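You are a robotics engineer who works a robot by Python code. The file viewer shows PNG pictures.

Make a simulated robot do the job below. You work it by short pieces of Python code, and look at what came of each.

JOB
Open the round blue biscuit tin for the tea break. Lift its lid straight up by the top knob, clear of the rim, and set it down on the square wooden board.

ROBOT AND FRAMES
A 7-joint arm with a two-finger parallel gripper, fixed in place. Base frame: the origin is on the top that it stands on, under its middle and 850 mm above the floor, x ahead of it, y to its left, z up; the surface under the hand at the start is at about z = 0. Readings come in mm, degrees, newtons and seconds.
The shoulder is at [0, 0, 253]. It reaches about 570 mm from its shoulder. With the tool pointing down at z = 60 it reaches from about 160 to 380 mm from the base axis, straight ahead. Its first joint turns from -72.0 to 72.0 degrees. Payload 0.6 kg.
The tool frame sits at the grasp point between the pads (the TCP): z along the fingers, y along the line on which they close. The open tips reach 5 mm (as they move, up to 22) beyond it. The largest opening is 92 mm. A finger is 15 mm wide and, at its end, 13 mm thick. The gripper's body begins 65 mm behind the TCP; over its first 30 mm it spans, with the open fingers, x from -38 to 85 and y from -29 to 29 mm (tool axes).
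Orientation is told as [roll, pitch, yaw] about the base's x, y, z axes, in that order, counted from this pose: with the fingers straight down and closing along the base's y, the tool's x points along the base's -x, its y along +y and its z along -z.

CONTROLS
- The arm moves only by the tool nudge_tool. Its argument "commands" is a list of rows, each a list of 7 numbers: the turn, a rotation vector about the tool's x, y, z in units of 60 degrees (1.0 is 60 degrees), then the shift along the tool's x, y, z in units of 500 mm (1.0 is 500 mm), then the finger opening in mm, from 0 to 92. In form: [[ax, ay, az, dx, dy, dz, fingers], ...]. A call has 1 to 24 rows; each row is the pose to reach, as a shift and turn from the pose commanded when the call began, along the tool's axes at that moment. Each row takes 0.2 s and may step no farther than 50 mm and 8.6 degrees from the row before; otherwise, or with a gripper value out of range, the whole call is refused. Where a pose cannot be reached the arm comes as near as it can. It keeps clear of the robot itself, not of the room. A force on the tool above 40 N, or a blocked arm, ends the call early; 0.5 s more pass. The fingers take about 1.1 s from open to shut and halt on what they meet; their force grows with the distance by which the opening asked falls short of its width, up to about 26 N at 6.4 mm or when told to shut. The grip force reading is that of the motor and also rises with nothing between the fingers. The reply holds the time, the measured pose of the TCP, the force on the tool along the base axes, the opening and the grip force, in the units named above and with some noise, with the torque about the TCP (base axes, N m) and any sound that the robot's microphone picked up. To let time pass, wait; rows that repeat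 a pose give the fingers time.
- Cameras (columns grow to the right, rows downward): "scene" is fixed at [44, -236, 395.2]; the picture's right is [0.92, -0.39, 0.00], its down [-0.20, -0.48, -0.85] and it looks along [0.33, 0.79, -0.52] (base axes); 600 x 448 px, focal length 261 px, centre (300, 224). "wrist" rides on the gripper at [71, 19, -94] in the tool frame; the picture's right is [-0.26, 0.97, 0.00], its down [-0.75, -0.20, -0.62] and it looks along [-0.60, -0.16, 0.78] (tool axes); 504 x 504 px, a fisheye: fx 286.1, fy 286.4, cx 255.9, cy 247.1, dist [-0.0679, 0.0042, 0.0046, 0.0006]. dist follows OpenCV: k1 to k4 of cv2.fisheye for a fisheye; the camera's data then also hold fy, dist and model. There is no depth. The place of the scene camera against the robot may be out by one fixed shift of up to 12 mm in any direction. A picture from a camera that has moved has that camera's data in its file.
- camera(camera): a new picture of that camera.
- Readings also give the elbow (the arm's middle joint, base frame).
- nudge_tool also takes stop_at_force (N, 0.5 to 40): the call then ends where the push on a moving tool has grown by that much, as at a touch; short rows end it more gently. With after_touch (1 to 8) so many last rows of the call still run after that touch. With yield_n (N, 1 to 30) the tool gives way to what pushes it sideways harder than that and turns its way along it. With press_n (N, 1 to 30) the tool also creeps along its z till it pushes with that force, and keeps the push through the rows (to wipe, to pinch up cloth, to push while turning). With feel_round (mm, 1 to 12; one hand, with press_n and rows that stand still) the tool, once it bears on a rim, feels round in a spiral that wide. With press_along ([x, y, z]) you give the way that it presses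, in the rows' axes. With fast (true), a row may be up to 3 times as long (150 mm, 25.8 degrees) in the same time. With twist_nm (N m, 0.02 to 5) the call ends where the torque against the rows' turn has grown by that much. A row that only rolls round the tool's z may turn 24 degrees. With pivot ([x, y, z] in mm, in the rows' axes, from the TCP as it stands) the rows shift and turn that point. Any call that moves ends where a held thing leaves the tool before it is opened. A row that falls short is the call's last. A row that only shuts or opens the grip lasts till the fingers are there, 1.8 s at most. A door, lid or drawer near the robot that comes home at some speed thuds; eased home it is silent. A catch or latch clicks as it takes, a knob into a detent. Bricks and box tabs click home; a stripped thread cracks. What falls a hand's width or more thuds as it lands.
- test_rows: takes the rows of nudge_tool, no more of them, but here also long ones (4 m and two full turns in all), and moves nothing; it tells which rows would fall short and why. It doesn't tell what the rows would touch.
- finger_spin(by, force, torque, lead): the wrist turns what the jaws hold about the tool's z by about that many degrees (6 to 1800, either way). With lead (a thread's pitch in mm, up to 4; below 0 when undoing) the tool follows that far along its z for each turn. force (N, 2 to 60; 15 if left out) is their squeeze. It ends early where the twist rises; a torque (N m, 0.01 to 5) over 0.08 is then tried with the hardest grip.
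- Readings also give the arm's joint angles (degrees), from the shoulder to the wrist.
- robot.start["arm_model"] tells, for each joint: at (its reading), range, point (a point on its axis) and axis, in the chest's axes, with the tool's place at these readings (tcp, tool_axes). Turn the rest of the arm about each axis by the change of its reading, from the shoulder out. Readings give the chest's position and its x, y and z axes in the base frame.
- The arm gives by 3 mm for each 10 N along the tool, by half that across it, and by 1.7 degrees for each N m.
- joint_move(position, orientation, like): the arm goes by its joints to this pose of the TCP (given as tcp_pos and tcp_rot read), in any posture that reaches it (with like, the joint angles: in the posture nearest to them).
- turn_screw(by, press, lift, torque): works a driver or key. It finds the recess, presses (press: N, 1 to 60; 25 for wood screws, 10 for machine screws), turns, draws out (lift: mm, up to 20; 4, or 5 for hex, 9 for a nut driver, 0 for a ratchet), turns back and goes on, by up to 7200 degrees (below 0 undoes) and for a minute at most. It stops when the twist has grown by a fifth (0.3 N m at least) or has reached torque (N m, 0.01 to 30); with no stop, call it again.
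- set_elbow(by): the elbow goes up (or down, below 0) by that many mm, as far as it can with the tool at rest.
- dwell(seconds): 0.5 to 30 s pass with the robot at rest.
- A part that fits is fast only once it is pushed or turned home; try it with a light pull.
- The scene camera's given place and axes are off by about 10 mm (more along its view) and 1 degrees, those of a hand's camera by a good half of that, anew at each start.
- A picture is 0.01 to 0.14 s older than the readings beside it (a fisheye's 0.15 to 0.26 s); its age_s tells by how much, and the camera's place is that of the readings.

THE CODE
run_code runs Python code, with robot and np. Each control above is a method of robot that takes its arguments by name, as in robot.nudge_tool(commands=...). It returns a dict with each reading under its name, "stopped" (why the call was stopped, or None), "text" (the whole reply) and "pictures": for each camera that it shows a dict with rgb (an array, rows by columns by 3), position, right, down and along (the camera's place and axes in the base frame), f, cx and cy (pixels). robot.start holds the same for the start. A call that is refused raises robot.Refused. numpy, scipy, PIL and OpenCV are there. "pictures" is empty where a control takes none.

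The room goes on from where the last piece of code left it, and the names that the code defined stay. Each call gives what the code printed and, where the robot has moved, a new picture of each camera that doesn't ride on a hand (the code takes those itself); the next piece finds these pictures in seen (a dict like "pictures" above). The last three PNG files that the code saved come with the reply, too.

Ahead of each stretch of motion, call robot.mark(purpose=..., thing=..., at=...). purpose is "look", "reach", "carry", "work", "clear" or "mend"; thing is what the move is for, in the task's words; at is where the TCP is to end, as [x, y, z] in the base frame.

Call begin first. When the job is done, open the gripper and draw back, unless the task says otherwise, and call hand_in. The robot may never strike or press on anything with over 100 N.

Request:
begin()

```text
The code runs in /workdir/runs/start0.
time: 0.0
tcp_pos: [224.7, 105.8, 240.2]
tcp_rot: [0.0, 0.0, 0.0]
wrist_force: [0.7, 0.0, 0.2]
ft_torque: [0.03, -0.02, 0.01]
gripper_width: 92.0
gripper_force: 0.1
joint angles: [-24.5, 10.7, 0.9, 89.2, 0.9, 80.1, 24.5]
elbow: [49.4, 26.8, 436.2]
chest position: [-0.6, -0.4, 253.9]
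chest axes: [[1.0, 0.0, 0.0], [0.0, 1.0, 0.0], [0.0, 0.0, 1.0]]
at 0 s; pictures: scene
```

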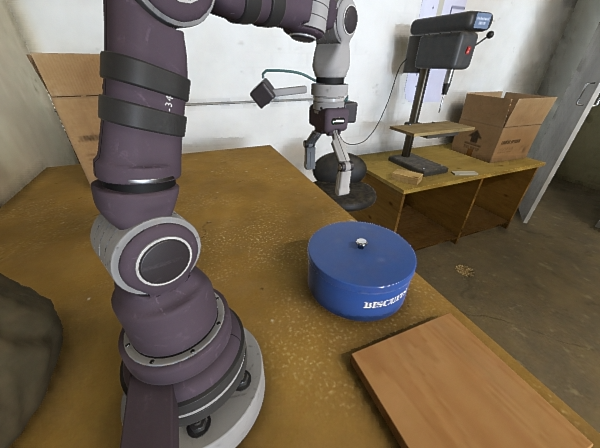

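```python
from PIL import Image
import cv2
print(robot.start.keys())
print(robot.start['arm_model'])
s=robot.camera(camera='scene'); w=robot.camera(camera='wrist')
S=s['pictures']['scene']; W=w['pictures']['wrist']
for P in (S,W): print({k:v for k,v in P.items() if k!='rgb'})
Image.fromarray(S['rgb']).resize((1500,1120),Image.LANCZOS).save('s.png')
Image.fromarray(W['rgb']).resize((1008,1008),Image.LANCZOS).save('w.png')
Image.fromarray(S['rgb'][205:335,295:430]).resize((1080,1040),Image.BICUBIC).save('sc.png')
```

```text
dict_keys(['stopped', 'text', 'time', 'tcp_pos', 'tcp_rot', 'wrist_force', 'ft_torque', 'gripper_width', 'gripper_force', 'joint angles', 'elbow', 'chest position', 'chest axes', 'pictures', 'arm_model'])
{'at': [-24.54, 10.72, 0.86, 89.22, 0.93, 80.07, 24.47], 'range': [[-69.0, 69.0], [-84.0, 118.0], [-147.0, 147.0], [2.0, 147.0], [-84.0, 84.0], [-115.0, 115.0], [-172.0, 172.0]], 'point': [[0.0, 0.0, -103.0], [0.0, 0.0, 0.0], [9.6, 4.4, 56.0], [52.2, 24.2, 182.5], [182.9, 86.2, 180.1], [225.1, 105.4, 172.0], [225.1, 105.4, 114.0]], 'axis': [[0.0, 0.0, -1.0], [-0.4153, 0.9097, 0.0], [0.1692, 0.0772, 0.9826], [-0.4286, 0.9035, 0.0028], [-0.157, -0.0714, -0.985], [-0.4142, 0.9102, 0.0], [-0.0001, -0.0001, -1.0]], 'slides': [False, False, False, False, False, False, False], 'tcp': [225.1, 105.4, -12.0], 'tool_axes': [[-1.0, 0.0, 0.0001], [0.0, 1.0, -0.0001], [-0.0001, -0.0001, -1.0]]}
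{'position': array([  44. , -236. ,  395.2]), 'right': array([ 0.9207, -0.3903,  0.    ]), 'down': array([-0.2039, -0.4811, -0.8526]), 'along': array([ 0.3328,  0.785 , -0.5225]), 'f': 261.1, 'cx': 300.0, 'cy': 224.0, 'age_s': 0.034}
{'position': array([154.9, 125. , 334.9]), 'right': array([ 2.612e-01,  9.653e-01, -2.000e-04]), 'down': array([ 0.7535, -0.2038,  0.625 ]), 'along': array([ 0.6032, -0.1634, -0.7807]), 'f': 286.1, 'cx': 255.9, 'cy': 247.1, 'fy': 286.4, 'dist': array([-0.0679,  0.0042,  0.0046,  0.0006]), 'model': 'fisheye', 'age_s': 0.225}
at 0 s; pictures: s.png, w.png, sc.png
```

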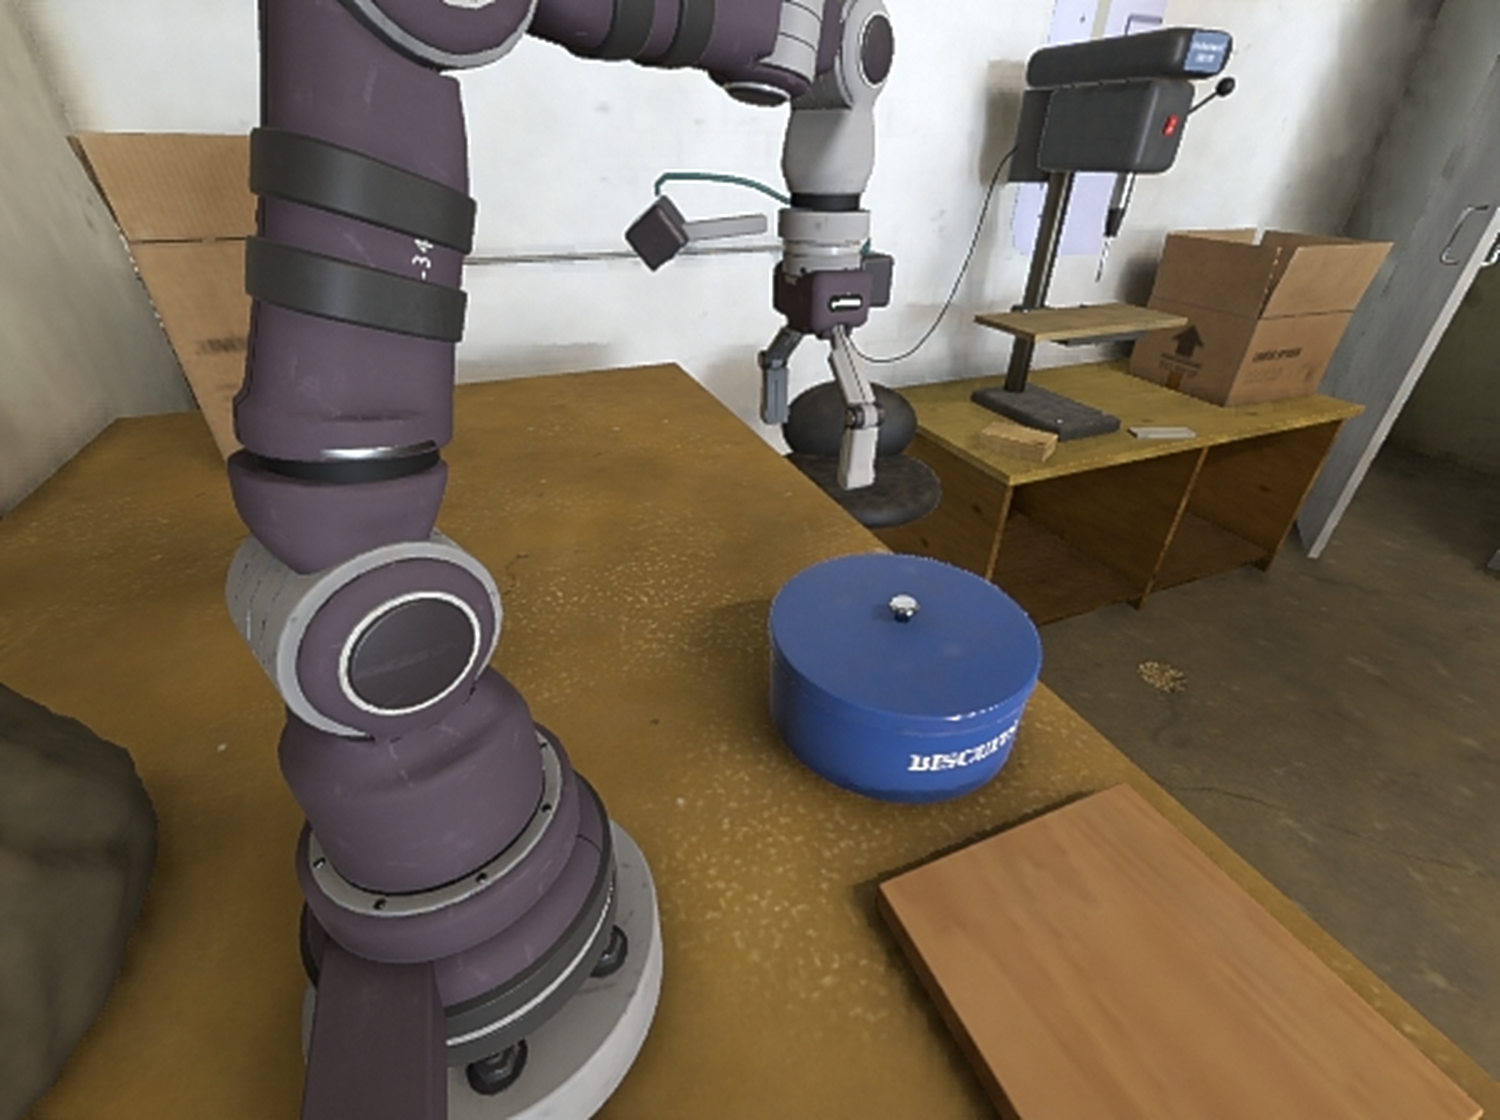

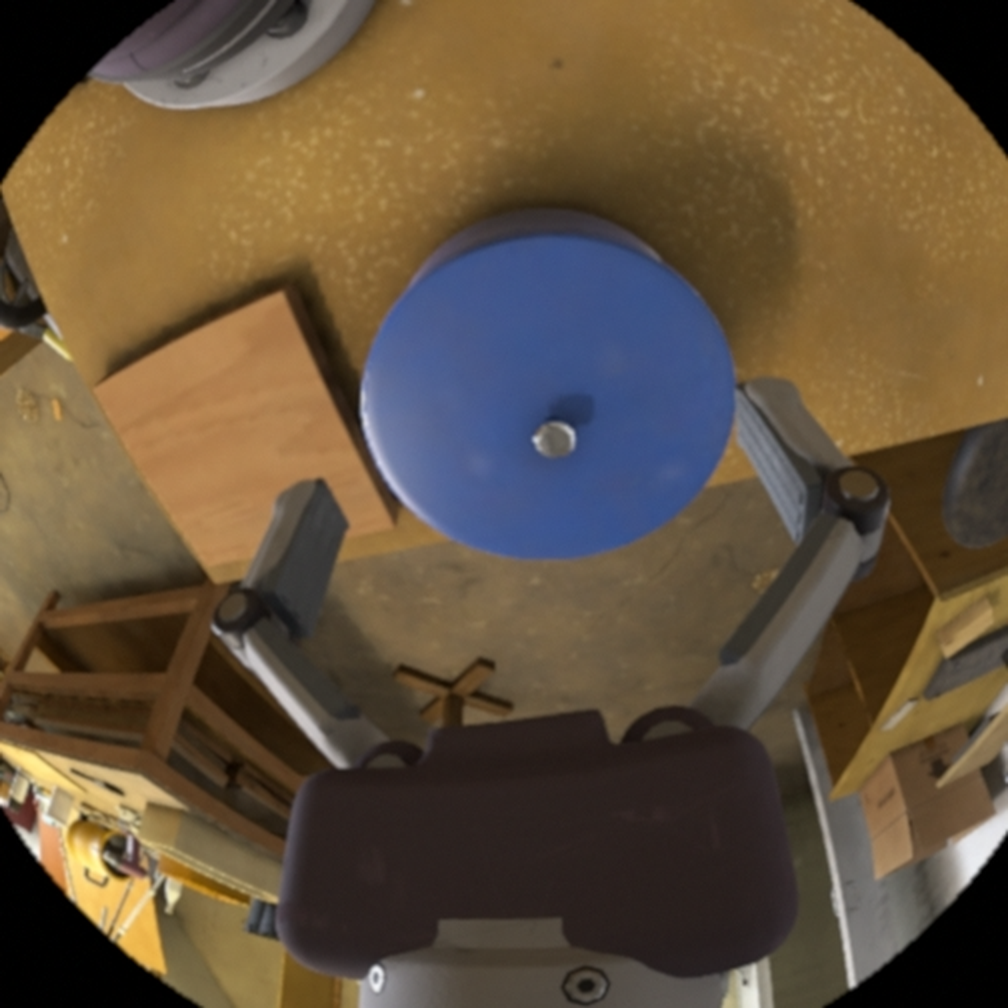

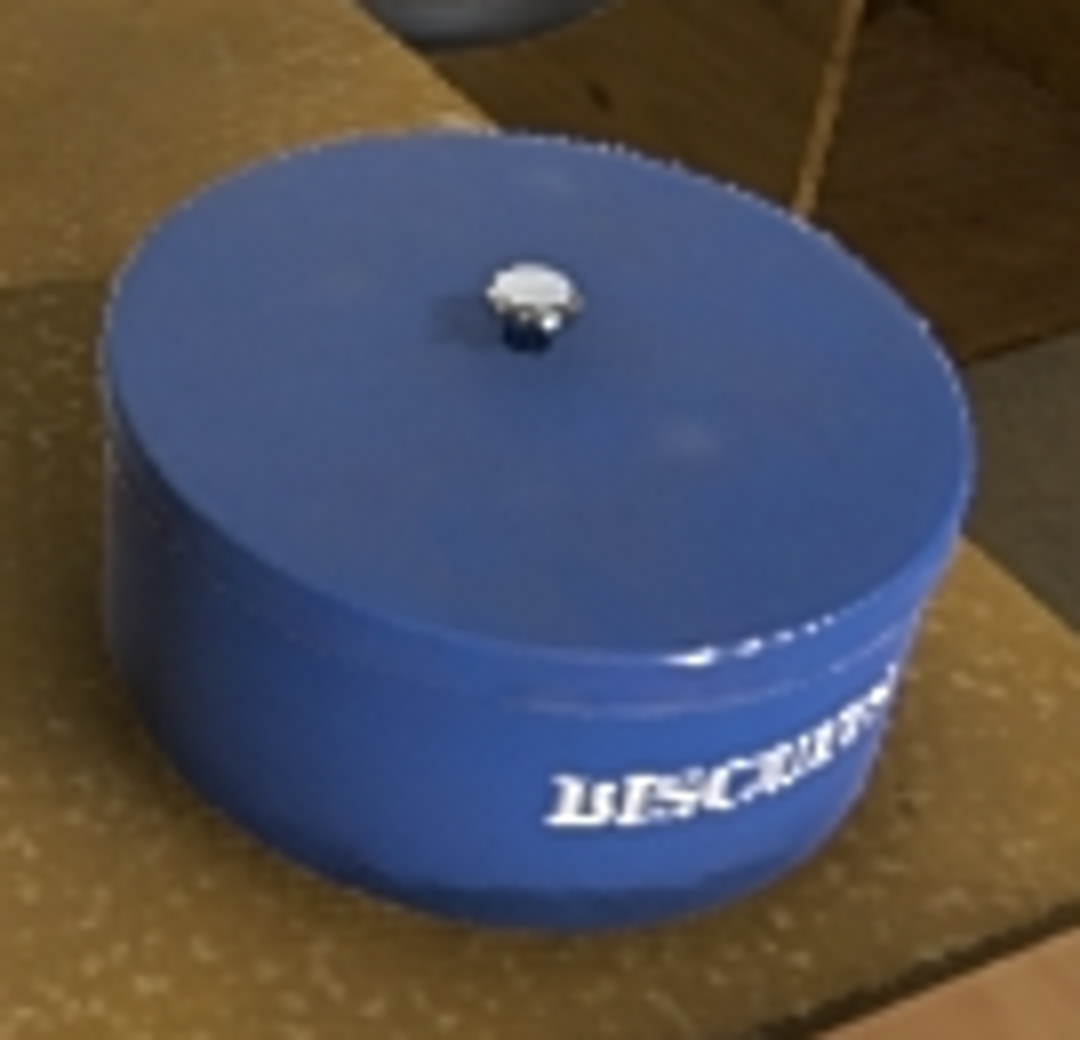

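```python
def ray(P,u,v):
    if P.get('model')=='fisheye':
        K=np.array([[P['f'],0,P['cx']],[0,P['fy'],P['cy']],[0,0,1.]])
        x=(u-P['cx'])/P['f']; y=(v-P['cy'])/P['fy']; td=np.hypot(x,y); t=td
        k=P['dist']
        for i in range(30): t=td/(1+k[0]*t**2+k[1]*t**4+k[2]*t**6+k[3]*t**8)
        d=np.array([x/td*np.sin(t),y/td*np.sin(t),np.cos(t)])
    else:
        d=np.array([(u-P['cx'])/P['f'],(v-P['cy'])/P['f'],1])
    r=d[0]*P['right']+d[1]*P['down']+d[2]*P['along']
    return np.array(P['position'],float), r/np.linalg.norm(r)
def proj(P,X):
    d=np.array(X,float)-P['position']; x,y,z=d@P['right'],d@P['down'],d@P['along']
    if P.get('model')=='fisheye':
        r=np.hypot(x,y); t=np.arctan2(r,z); k=P['dist']; td=t*(1+k[0]*t**2+k[1]*t**4+k[2]*t**6+k[3]*t**8)
        return np.array([P['cx']+P['f']*td*x/r,P['cy']+P['fy']*td*y/r])
    return np.array([P['cx']+P['f']*x/z,P['cy']+P['f']*y/z])
def onz(P,u,v,z):
    o,r=ray(P,u,v); return o+r*(z-o[2])/r[2]
def tri(*rays):
    A=np.zeros((3,3));b=np.zeros(3)
    for o,r in rays:
        M=np.eye(3)-np.outer(r,r);A+=M;b+=M@o
    X=np.linalg.solve(A,b)
    return X,[np.linalg.norm(np.cross(X-o,r)) for o,r in rays]
np.set_printoptions(precision=1,suppress=True)
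sp=lambda x,y:((x+.5)/2.5-.5,(y+.5)/2.5-.5)
wp=lambda x,y:((x+.5)/2-.5,(y+.5)/2-.5)
scp=lambda x,y:(295+(x+.5)/8-.5,205+(y+.5)/8-.5)
print('knob',tri(ray(S,*scp(532,287)),ray(W,*wp(555,440))))
print('b1',tri(ray(S,*sp(881,884)),ray(W,*wp(286,290))))
print('b2',tri(ray(S,*sp(1124,784)),ray(W,*wp(393,526))))
print('spot',tri(ray(S,*sp(655,721)),ray(W,*wp(557,64))))
print('spot2',tri(ray(S,*sp(680,801)),ray(W,*wp(419,94))))
for z in (10,15,20):
    print(z,[onz(W,*wp(*p),z) for p in [(286,290),(393,526),(215,583),(96,388)]])
    print(z,[onz(S,*sp(*p),z) for p in [(881,884),(1124,784),(1480,1112)]])
from scipy.optimize import least_squares
def circ(pts):
    pts=np.array(pts)[:,:2]
    r=least_squares(lambda p:np.linalg.norm(pts-p[:2],axis=1)-p[2],[*pts.mean(0),80]); return r.x,np.abs(r.fun).max()
for z in (70,80,90,100,110):
    print(z,circ([onz(W,*wp(*p),z) for p in [(545,235),(362,400),(735,390),(550,558),(420,282),(665,267),(410,510),(690,502)]]),
     circ([onz(S,*scp(*p),z) for p in [(105,350),(450,132),(800,218),(972,450),(690,657),(300,575),(200,192),(880,595)]]))
Image.fromarray(W['rgb'][180:260,237:317]).resize((960,960),Image.BICUBIC).save('wc.png')
```

```text
knob (array([314.5, 104. ,  98.3]), [np.float64(4.00606015526312), np.float64(4.006060155263166)])
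b1 (array([214.8, -40.9,   2.5]), [np.float64(1.8446343033351367), np.float64(1.8446343033352093)])
b2 (array([420.5, -45.2,   3.2]), [np.float64(2.6643435834093006), np.float64(2.6643435834092495)])
spot (array([125.1, 159. ,  -4.2]), [np.float64(0.5297877486042811), np.float64(0.5297877486042923)])
spot2 (array([121.2,  78.4,  -9.6]), [np.float64(0.8445848229436712), np.float64(0.8445848229437131)])
10 [array([211.7, -36.4,  10. ]), array([411.8, -40.5,  10. ]), array([ 436.3, -248.2,   10. ]), array([ 212.9, -236.9,   10. ])]
10 [array([213.4, -44.8,  10. ]), array([417.6, -48. ,  10. ]), array([ 412.7, -253.8,   10. ])]
15 [array([210.8, -34. ,  15. ]), array([407.8, -37.9,  15. ]), array([ 431.9, -242.5,   15. ]), array([ 212. , -231.4,   15. ])]
15 [array([211.2, -47.3,  15. ]), array([412.7, -50.5,  15. ]), array([ 407.9, -253.5,   15. ])]
20 [array([209.9, -31.5,  20. ]), array([403.9, -35.4,  20. ]), array([ 427.6, -236.7,   20. ]), array([ 211.1, -225.8,   20. ])]
20 [array([209. , -49.8,  20. ]), array([407.9, -52.9,  20. ]), array([ 403.1, -253.3,   20. ])]
70 (array([316.6, 103.8, 104.5]), np.float64(1.0244979243606167)) (array([328.7, 115.8, 109.1]), np.float64(1.544232726114629))
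80 (array([310.5, 104.6, 100.6]), np.float64(0.9858230291307564)) (array([320. , 105. , 105.8]), np.float64(1.4967470952837232))
90 (array([304.4, 105.4,  96.6]), np.float64(0.9471481369680106)) (array([311.2,  94.2, 102.4]), np.float64(1.449261459826218))
100 (array([298.3, 106.2,  92.7]), np.float64(0.9084732437778769)) (array([302.5,  83.4,  99.1]), np.float64(1.4017758356548455))
110 (array([292.2, 107. ,  88.7]), np.float64(0.8697983496257962)) (array([293.7,  72.5,  95.7]), np.float64(1.354290201664))
at 0 s; pictures: wc.png
```

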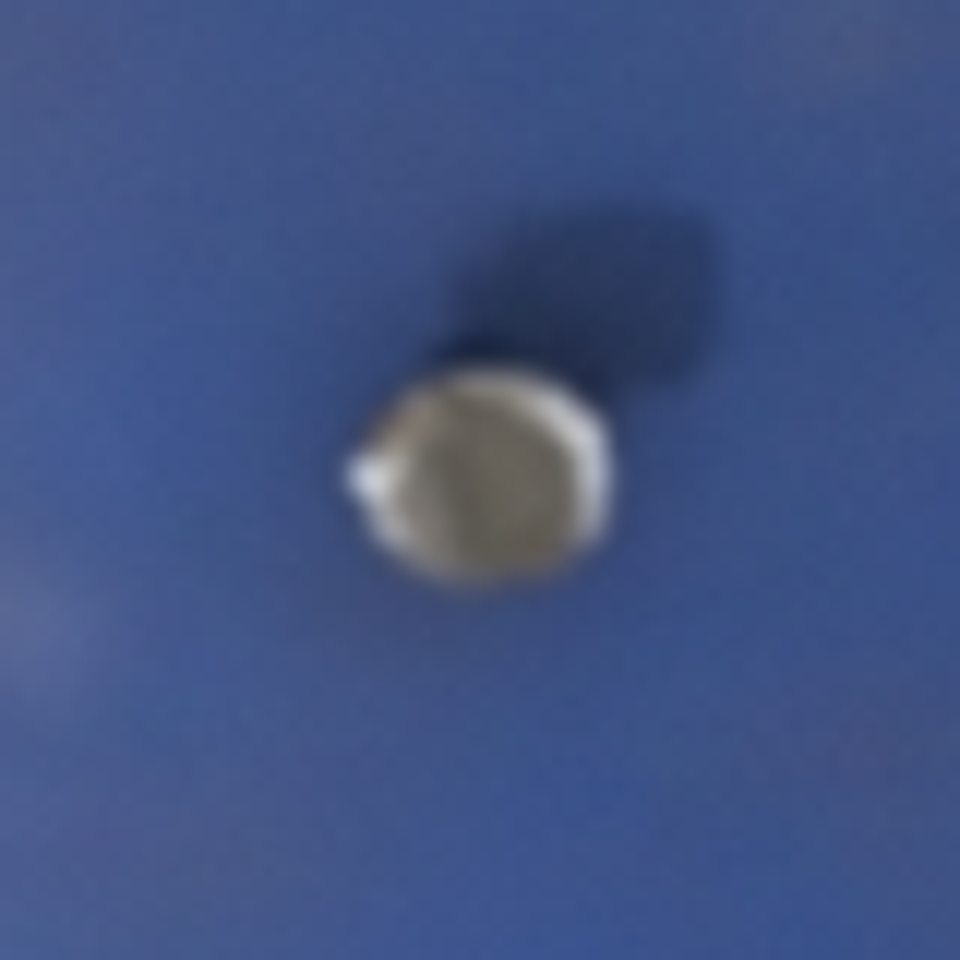

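```python
cmd=np.array([225.0,105.6,240.5]); grip=92.
def rows_to(pts,grips):
    return [[0,0,0,-(p[0]-cmd[0])/500,(p[1]-cmd[1])/500,-(p[2]-cmd[2])/500,float(g)] for p,g in zip(pts,grips)]
def ease(n):
    t=np.arange(1,n+1)/n; return t*t*(3-2*t)
def show(r):
    print({k:r[k] for k in ('stopped','time','tcp_pos','tcp_rot','wrist_force','ft_torque','gripper_width','gripper_force')})
print(robot.test_rows(commands=rows_to([[308,104,155],[308,104,110],[308,104,170],[312,-143,170],[312,-143,55]],[40]*5))['text'])
tgt=np.array([308,104,155.])
e=ease(7)
# horizontal part a little ahead of the descent
pts=[np.array([cmd[0]+(tgt[0]-cmd[0])*(1-(1-a)**1.3),cmd[1]+(tgt[1]-cmd[1])*a,cmd[2]+(tgt[2]-cmd[2])*a**1.2]) for a in e]
robot.mark(purpose='reach',thing='top knob of the biscuit tin lid',at=tgt.tolist())
r=robot.nudge_tool(commands=rows_to(pts,[80,68,56,46,40,40,40])); show(r); cmd=tgt.copy()
s=robot.camera(camera='scene'); w=robot.camera(camera='wrist')
S1=s['pictures']['scene']; W1=w['pictures']['wrist']; show(w)
Image.fromarray(W1['rgb']).resize((1008,1008),Image.LANCZOS).save('w.png')
Image.fromarray(S1['rgb'][140:270,295:430]).resize((1080,1040),Image.BICUBIC).save('sc.png')
```

```text
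every row is in reach
{'stopped': None, 'time': 1.9, 'tcp_pos': [306.2, 103.5, 155.5], 'tcp_rot': [0.0, 0.3, 0.0], 'wrist_force': [0.0, 0.0, 0.1], 'ft_torque': [-0.03, 0.01, 0.03], 'gripper_width': 39.8, 'gripper_force': 0.0}
Traceback (most recent call last):
  File "code3", line 17, in <module>
    S1=s['pictures']['scene']; W1=w['pictures']['wrist']; show(w)
                                                          ~~~~^^^
  File "code3", line 8, in show
    print({k:r[k] for k in ('stopped','time','tcp_pos','tcp_rot','wrist_force','ft_torque','gripper_width','gripper_force')})
             ~^^^
KeyError: 'time'
at 2 s; pictures: scene
```

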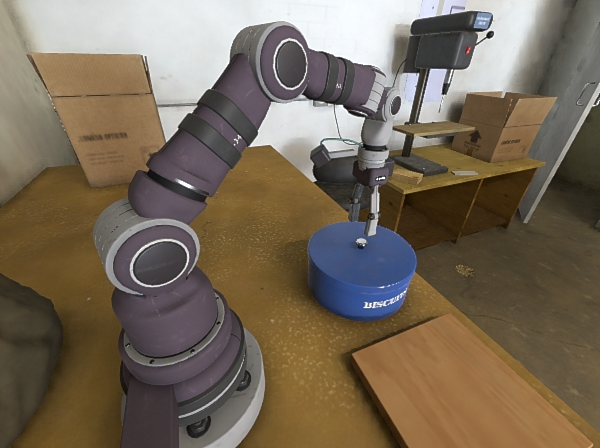

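```python
print({k:v for k,v in W1.items() if k!='rgb'})
Image.fromarray(W1['rgb']).resize((1008,1008),Image.LANCZOS).save('w.png')
Image.fromarray(S1['rgb'][140:270,295:430]).resize((1080,1040),Image.BICUBIC).save('sc.png')
Image.fromarray(W1['rgb'][130:290,190:350]).resize((960,960),Image.BICUBIC).save('wc.png')
```

```text
{'position': array([236.2, 124.7, 248.7]), 'right': array([ 0.3,  1. , -0. ]), 'down': array([ 0.8, -0.2,  0.6]), 'along': array([ 0.6, -0.2, -0.8]), 'f': 286.1, 'cx': 255.9, 'cy': 247.1, 'fy': 286.4, 'dist': array([-0.1,  0. ,  0. ,  0. ]), 'model': 'fisheye', 'age_s': 0.25}
at 2 s; pictures: w.png, sc.png, wc.png
```

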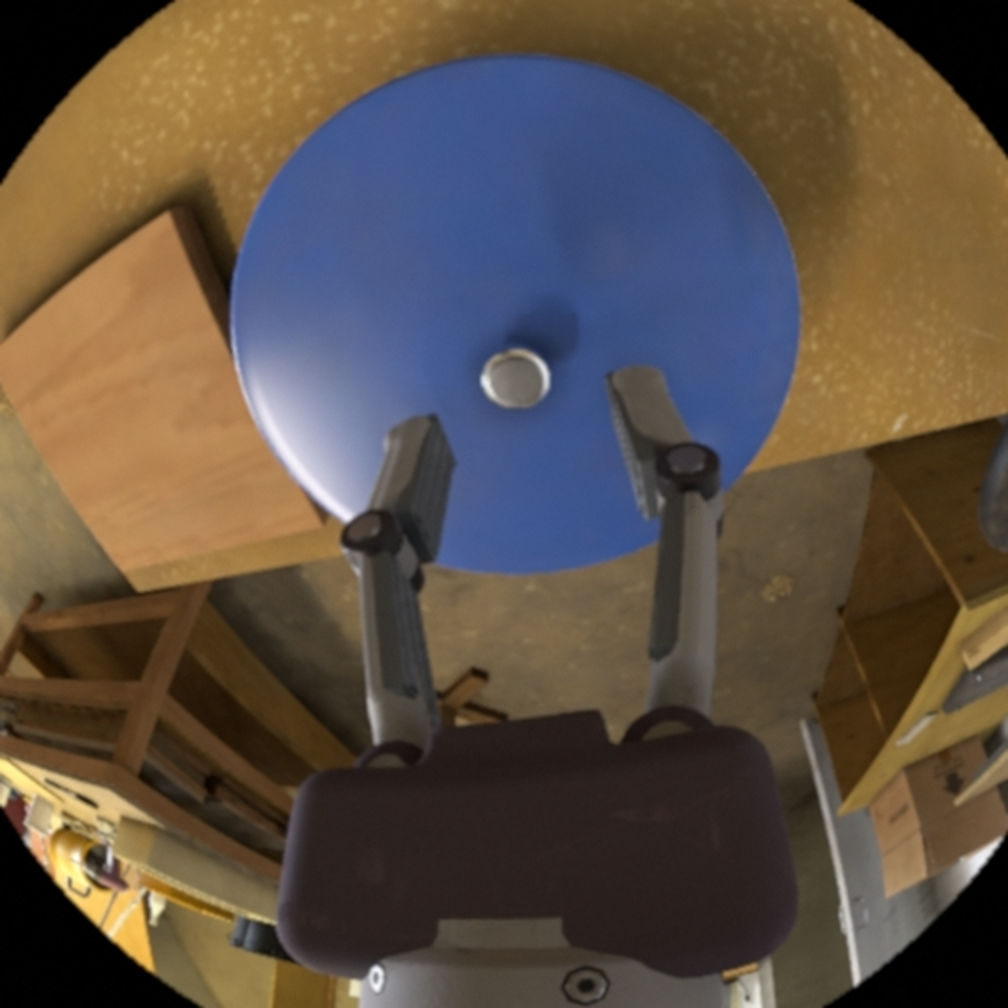

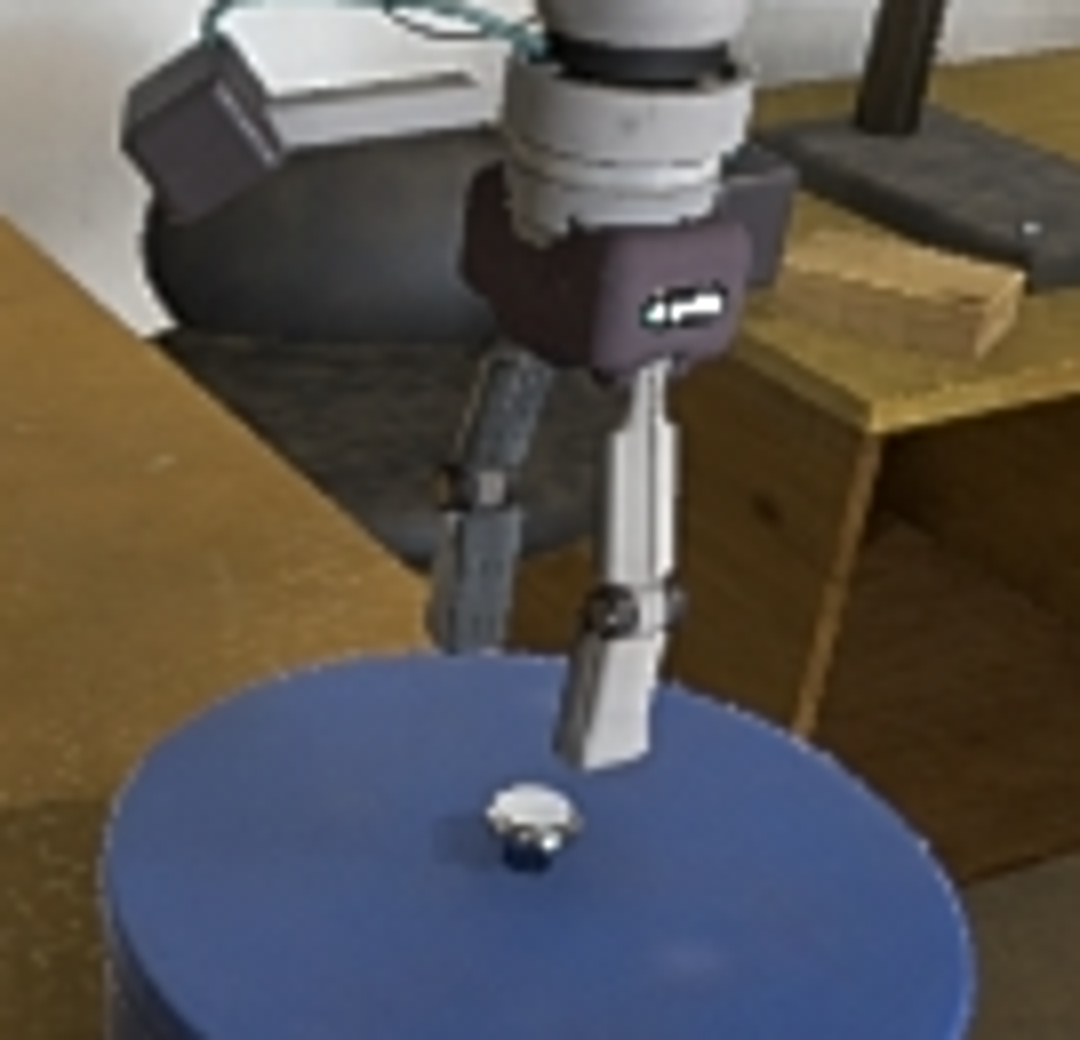

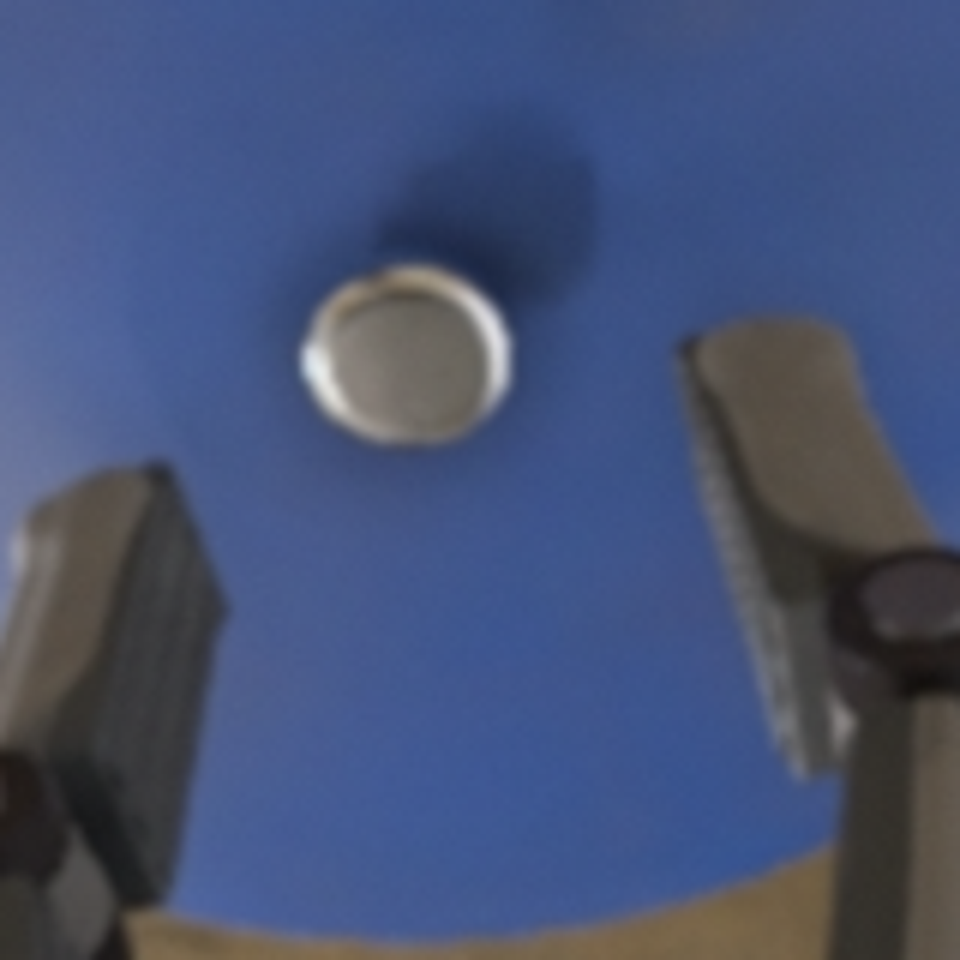

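```python
wc=lambda x,y:(190+(x+.5)/6-.5,130+(y+.5)/6-.5)
sc1=lambda x,y:(295+(x+.5)/8-.5,140+(y+.5)/8-.5)
k0=(237+485.5/12-.5,180+485.5/12-.5); k1=wc(408,362)
print('knob ww',tri(ray(W,*k0),ray(W1,*k1)))
print('knob w1 s',tri(ray(S,*scp(532,285)),ray(W1,*k1)))
print('b1',tri(ray(W,*wp(286,290)),ray(W1,*wp(170,211))))
print('b2',tri(ray(W,*wp(393,526)),ray(W1,*wp(323,525))))
print('b3',tri(ray(W,*wp(207,569)),ray(W1,*wp(123,573))))
for z in (75,80,85,90,95):
    print(z,circ([onz(W,*wp(*p),z) for p in [(545,235),(362,400),(735,390),(550,558),(420,282),(665,267),(410,510),(690,502)]]),
     circ([onz(W1,*wp(*p),z) for p in [(520,54),(231,310),(800,310),(520,574),(300,142),(720,134),(290,475),(750,466)]]))
# fingertips: pad corners on planes y=tcp+-20
def ony(P,u,v,y):
    o,r=ray(P,u,v); return o+r*(y-o[1])/r[1]
def onx(P,u,v,x):
    o,r=ray(P,u,v); return o+r*(x-o[0])/r[0]
T=np.array(r['tcp_pos'])
for dz in (14,17,20,22):
    print(dz,[onz(W1,*wc(*p),T[2]-dz)-T for p in [(165,462),(230,607),(680,345)]])
print('scene near tip outer corners',[ony(S1,*sc1(*p),T[1]-33)-T for p in [(583,772),(650,757)]])
print('scene far tip inner corners',[ony(S1,*sc1(*p),T[1]+20)-T for p in [(447,655),(503,647)]])
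print('scene knob', [ony(S1,*scp(*p),104)-T for p in [(532,285),(527,338)]])
T0=np.array([225,105.6,240.5])
print('open', [onz(W,*wp(*p),T0[2]-5)-T0 for p in [(322,478),(348,523),(738,387)]])
```

```text
knob ww (array([310.8, 104.8,  96.8]), [np.float64(0.3270408713291183), np.float64(0.327040871329115)])
knob w1 s (array([313.7, 104. ,  99.7]), [np.float64(4.181997901631046), np.float64(4.181997901631098)])
b1 (array([212. , -37.2,   9. ]), [np.float64(0.2493917161588691), np.float64(0.24939171615885466)])
b2 (array([420.6, -46.2,  -1.7]), [np.float64(0.3432747129501682), np.float64(0.3432747129501987)])
b3 (array([ 424.4, -255.7,   -0.6]), [np.float64(1.1711694375157422), np.float64(1.1711694375157908)])
75 (array([313.6, 104.2, 102.5]), np.float64(1.0051604763888236)) (array([313. , 104.6, 102.7]), np.float64(0.63679013484753))
80 (array([310.5, 104.6, 100.6]), np.float64(0.9858230291307564)) (array([310.8, 105.2,  99.7]), np.float64(0.6184599624610883))
85 (array([307.5, 105. ,  98.6]), np.float64(0.9664855834222834)) (array([308.6, 105.8,  96.7]), np.float64(0.6001297923114493))
90 (array([304.4, 105.4,  96.6]), np.float64(0.9471481369680106)) (array([306.3, 106.4,  93.8]), np.float64(0.5817996213728236))
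95 (array([301.4, 105.8,  94.7]), np.float64(0.9278106891766384)) (array([304.1, 107. ,  90.8]), np.float64(0.563469450024499))
14 [array([-14.3, -11.8, -14. ]), array([ -0.7, -11.2, -14. ]), array([-14.1,  26.2, -14. ])]
17 [array([-12.7, -12.7, -17. ]), array([  1.2, -12.1, -17. ]), array([-12.5,  26.3, -17. ])]
20 [array([-11.2, -13.6, -20. ]), array([  3.1, -13. , -20. ]), array([-10.9,  26.5, -20. ])]
22 [array([-10.1, -14.2, -22. ]), array([  4.4, -13.6, -22. ]), array([ -9.9,  26.5, -22. ])]
scene near tip outer corners [array([ -2.4, -33. , -20.5]), array([ 15.8, -33. , -21.2])]
scene far tip inner corners [array([ -4.2,  20. , -19. ]), array([ 11.9,  20. , -20.5])]
scene knob [array([ 12. ,   0.5, -55. ]), array([ 12.9,   0.5, -71.3])]
open [array([ -9.3, -41.9,  -5. ]), array([  4.8, -41.8,  -5. ]), array([-8.7, 51.3, -5. ])]
at 2 s; pictures: none, as the robot has not moved
```

```python
Ws=[robot.camera(camera='wrist')['pictures']['wrist'] for i in range(6)]
Ss=[robot.camera(camera='scene')['pictures']['scene'] for i in range(6)]
np.set_printoptions(precision=3,suppress=True)
for P in [W1]+Ws: print(P['position'],P['along'],P['right'])
W2=dict(Ws[0]); W2['rgb']=np.mean([P['rgb'] for P in Ws],0).astype(np.uint8)
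for k in ('position','along','right','down'): W2[k]=np.mean([P[k] for P in Ws],0)
S2=dict(Ss[0]); S2['rgb']=np.mean([P['rgb'] for P in Ss],0).astype(np.uint8)
Image.fromarray(W2['rgb'][130:290,190:350]).resize((960,960),Image.BICUBIC).save('wc.png')
Image.fromarray(S2['rgb'][190:256,335:395]).resize((960,1056),Image.BICUBIC).save('sc.png')
Image.fromarray(S['rgb'][134:200,298:358]).resize((960,1056),Image.BICUBIC).save('sc0.png')
print(r['text'])
```

```text
[236.2 124.7 248.7] [ 0.599 -0.164 -0.784] [ 0.261  0.965 -0.003]
[236.2 124.7 248.7] [ 0.599 -0.164 -0.784] [ 0.261  0.965 -0.003]
[236.2 124.7 248.7] [ 0.599 -0.164 -0.784] [ 0.261  0.965 -0.003]
[236.2 124.7 248.7] [ 0.599 -0.164 -0.784] [ 0.261  0.965 -0.003]
[236.2 124.7 248.7] [ 0.599 -0.164 -0.784] [ 0.261  0.965 -0.003]
[236.2 124.7 248.7] [ 0.599 -0.164 -0.784] [ 0.261  0.965 -0.003]
[236.2 124.7 248.7] [ 0.599 -0.164 -0.784] [ 0.261  0.965 -0.003]
time: 1.9
tcp_pos: [306.2, 103.5, 155.5]
tcp_rot: [0.0, 0.3, 0.0]
wrist_force: [0.0, 0.0, 0.1]
ft_torque: [-0.03, 0.01, 0.03]
gripper_width: 39.8
gripper_force: 0.0
joint angles: [-19.1, 39.8, -0.9, 71.1, -1.8, 69.5, 20.1]
elbow: [129.1, 43.8, 387.6]
joints allow a turn about the tool's z of: [220.0, -250.0]
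chest position: [-0.6, -0.4, 253.9]
chest axes: [[1.0, 0.0, 0.0], [0.0, 1.0, 0.0], [0.0, 0.0, 1.0]]
at 2 s; pictures: wc.png, sc.png, sc0.png
```

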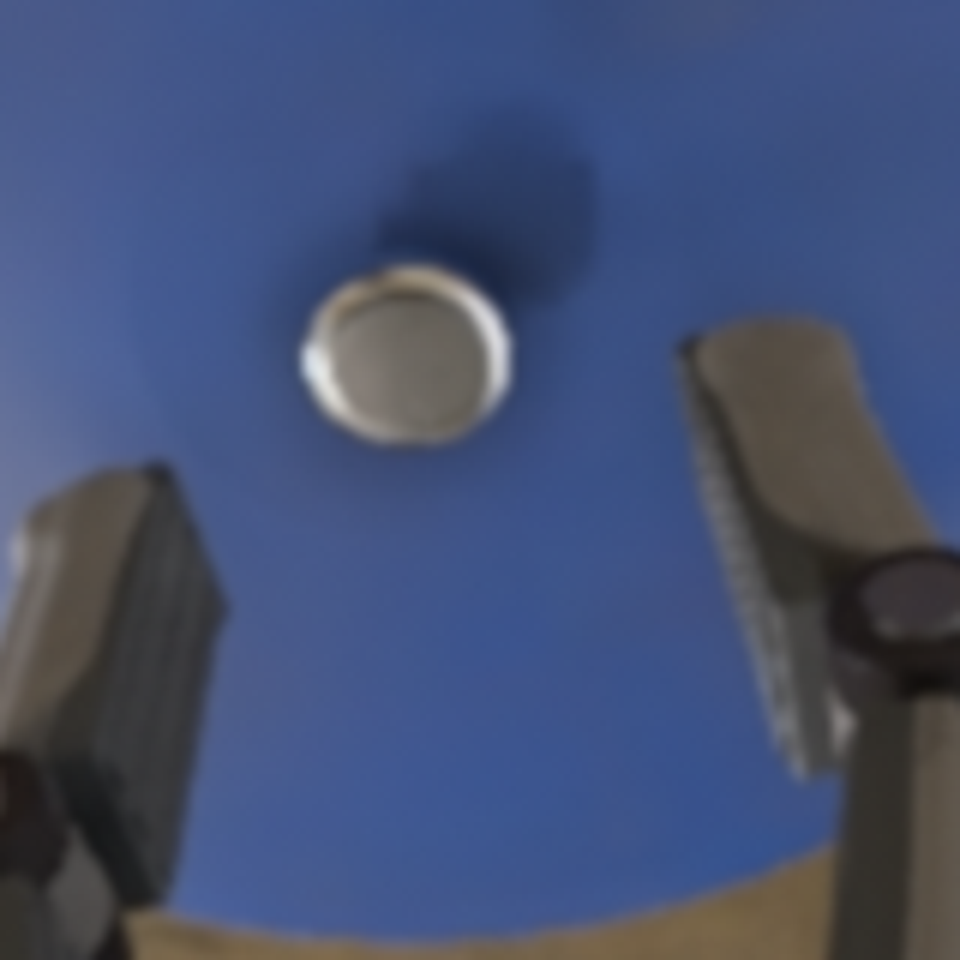

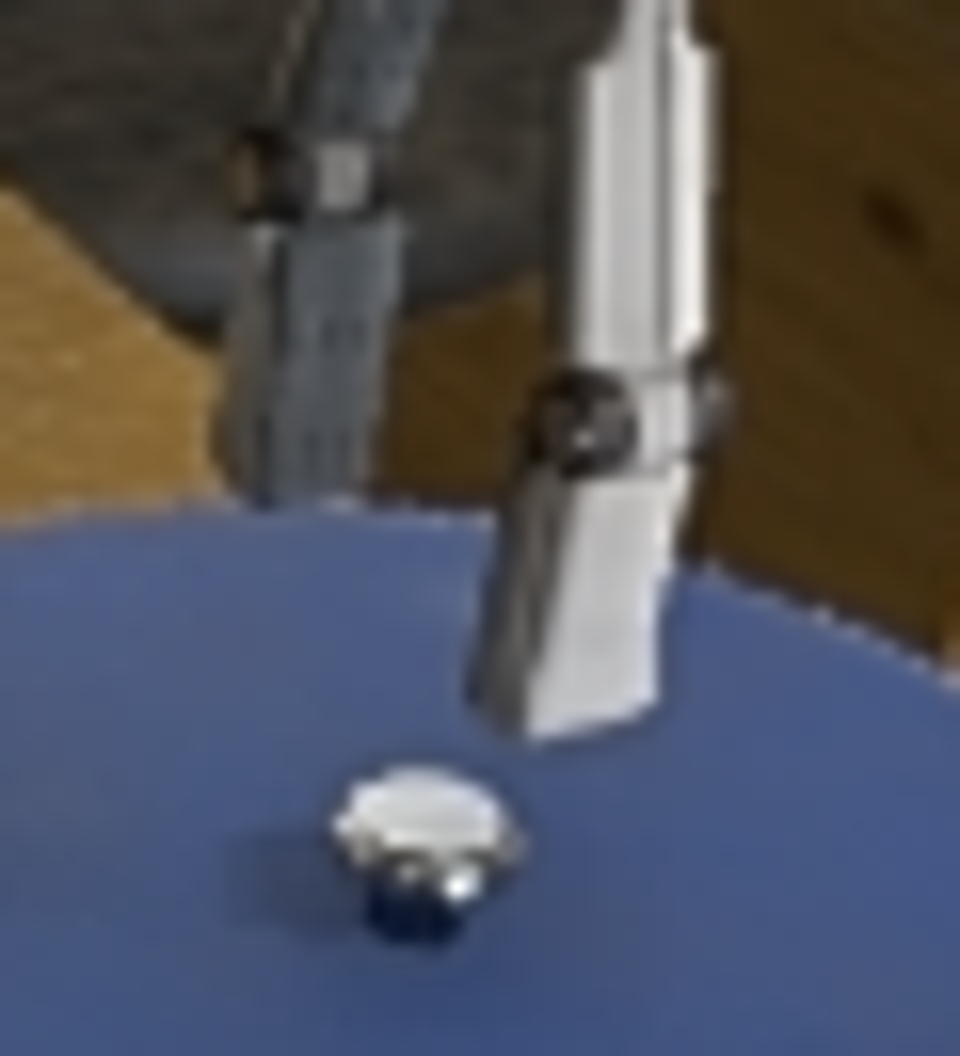

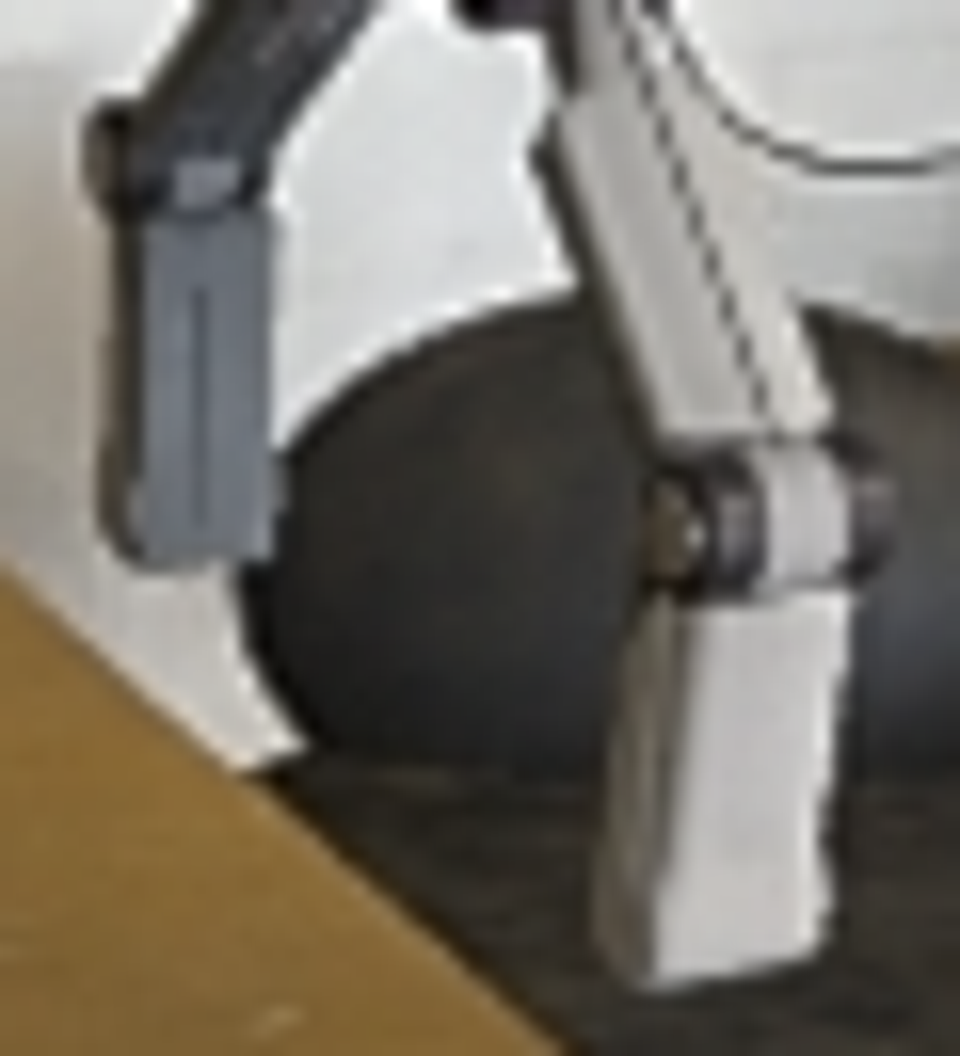

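```python
from scipy.spatial.transform import Rotation as Ro
def Rm(P): return np.array([P['right'],P['down'],P['along']]).T
def adj(P,p):
    R=Rm(P); Q=dict(P); Q['position']=P['position']+R@p[:3]; R2=R@Ro.from_rotvec(np.radians(p[3:6])).as_matrix()
    Q['right'],Q['down'],Q['along']=R2.T; return Q
Rt0=np.diag([-1.,1,-1]); T0=np.array([225.1,105.4,241.0])
Rct=Rm(W).T@Rt0; tct=Rm(W).T@(T0-W['position'])
def toolpose(P): return Rm(P)@Rct, P['position']+Rm(P)@tct
Rt1,T1=toolpose(W1); print(T1)
s2=lambda x,y:(335+(x+.5)/16-.5,190+(y+.5)/16-.5)
s0=lambda x,y:(298+(x+.5)/16-.5,134+(y+.5)/16-.5)
feat=[[('S',sp(881,884)),('W',wp(286,290)),('W1',wp(170,211))],
      [('S',sp(1124,784)),('W',wp(393,526)),('W1',wp(323,525))],
      [('S',sp(1480,1112)),('W',wp(207,569)),('W1',wp(123,573))],
      [('W',wp(96,388))],
      [('S',sp(655,721)),('W',wp(557,64))],[('S',sp(680,801)),('W',wp(419,94))]]
edges={'W':[wp(*p) for p in [(545,235),(362,400),(735,390),(550,558),(420,282),(665,267),(410,510),(690,502)]],
'W1':[wp(*p) for p in [(520,54),(231,310),(800,310),(520,574),(300,142),(720,134),(290,475),(750,466)]],
'S':[scp(*p) for p in [(105,350),(450,132),(800,218),(972,450),(690,657),(300,575),(200,192),(880,595)]]}
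def res(p):
    C={'S':adj(S,p[:6]),'W':adj(W,p[6:12]),'W1':adj(W1,p[6:12])}
    kx,ky,kz,lz,lr,bz,tip=p[12:19]; F=p[19:].reshape(-1,2); o=[]
    o+=list(p[:3]/8)+list(p[3:6]/0.8)+list(p[6:9]/4)+list(p[9:12]/0.45)
    for c,uv in (('S',s2(425,810)),('W',k0),('W1',wc(408,365))): o+=list((proj(C[c],[kx,ky,kz])-uv)/0.5)
    for i,f in enumerate(feat):
        for c,uv in f: o+=list((proj(C[c],[*F[i],bz if i<4 else 0])-uv)/0.8)
    for c,E in edges.items():
        for uv in E: o.append((np.linalg.norm(onz(C[c],*uv,lz)[:2]-[kx,ky])-lr)/1.2)
    for c,R,T,X,uv in [('W1',Rt1,T1,[7.2,-20,tip],wc(165,462)),('W1',Rt1,T1,[-7.2,-20,tip],wc(230,607)),('W1',Rt1,T1,[7.2,20,tip],wc(678,345)),
        ('W',Rt0,T0,[7.2,-46,5],wp(322,478)),('W',Rt0,T0,[-7.2,-46,5],wp(348,523)),('W',Rt0,T0,[7.2,46,5],wp(738,387)),
        ('S',Rt1,T1,[0,20,tip],s2(310,503)),('S',Rt1,T1,[0,-31,tip],s2(592,730)),('S',Rt0,T0,[0,46,5],s0(205,565)),('S',Rt0,T0,[0,-57,5],s0(735,975))]:
        o+=list((proj(C[c],T+R@np.array(X))-uv)/0.8)
    o.append((tip-20)/1.5)
    return np.array(o)
p0=np.r_[np.zeros(12),310,100,100,82,100,12,20,212,-40,415,-45,415,-250,210,-245,125,159,121,78]
f=least_squares(res,p0,loss='soft_l1'); np.set_printoptions(precision=1,suppress=True)
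sd=np.sqrt(np.diag(np.linalg.inv(f.jac.T@f.jac)))
print(f.x[:12]); print(f.x[12:19],sd[12:19]); print(f.x[19:].reshape(-1,2), f.x[19:27].reshape(-1,2).mean(0)); print(f.fun)
```

```text
[305.826 104.979 154.392]
[ 0.  -5.  22.9 -1.1 -0.  -0.8 -4.8  2.8  2.2  0.   0.4 -0.1]
[311.  101.1 101.7  83.8  98.4  13.3  20.7] [0.8 0.4 1.6 1.3 0.7 1.9 0.6]
[[ 215.4  -38.9]
 [ 412.3  -40. ]
 [ 415.4 -238.2]
 [ 216.6 -236.3]
 [ 128.   153.6]
 [ 125.    74.6]] [ 314.9 -138.4]
[ 0.  -0.6  2.9 -1.4 -0.1 -1.  -1.2  0.7  0.5  0.   0.8 -0.3  0.7  1.2
  0.5  1.1  0.2 -0.2 -0.   0.4  0.3  0.9 -0.  -0.6 -0.   0.3  1.3 -0.2
 -0.5  0.3  0.7 -0.7  1.  -1.8 -1.6 -0.2 -0.   0.   0.  -0.8 -0.3 -0.
  0.5 -1.3 -0.5 -0.5  0.4  0.6  0.5 -0.4  0.8  0.8  0.9  1.2 -1.3 -1.4
 -0.9 -0.5 -0.7 -1.1 -0.9  0.1  0.7 -0.5  1.8  0.8  0.1 -1.1  0.1 -0.1
  1.  -0.  -0.7 -0.  -0.4  0.2  0.5 -0.2  0.4  0.7 -1.5 -0.5  0.3 -0.8
 -1.3 -0.1  0.2 -0.8 -0.6  0.1  0.5]
at 2 s; pictures: none, as the robot has not moved
```

```python
tgt=cmd+np.array([5,-3.7,-44.])
e=ease(6)
pts=[cmd+(tgt-cmd)*np.array([min(1,a*1.8),min(1,a*1.8),a]) for a in e]
robot.mark(purpose='reach',thing='top knob of the biscuit tin lid',at=tgt.tolist())
r=robot.nudge_tool(commands=rows_to(pts,[40,36,36,36,36,36]),stop_at_force=5); show(r); cmd=tgt.copy()
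S3=robot.camera(camera='scene')['pictures']['scene']; W3=robot.camera(camera='wrist')['pictures']['wrist']
Image.fromarray(W3['rgb'][130:290,190:350]).resize((960,960),Image.BICUBIC).save('wc.png')
Image.fromarray(S3['rgb'][205:271,335:395]).resize((960,1056),Image.BICUBIC).save('sc.png')
print(toolpose(W3)[1], (proj(adj(W3,f.x[6:12]),f.x[12:15])-[190,130]+.5)*6)
```

```text
{'stopped': None, 'time': 4.2, 'tcp_pos': [313.7, 99.6, 110.5], 'tcp_rot': [0.1, 0.3, 0.0], 'wrist_force': [-0.4, 0.3, -0.2], 'ft_torque': [0.01, -0.01, 0.0], 'gripper_width': 35.6, 'gripper_force': 0.0}
[312.5  98.5 110.1] [476.3 544.8]
at 4 s; pictures: scene, wc.png, sc.png
```

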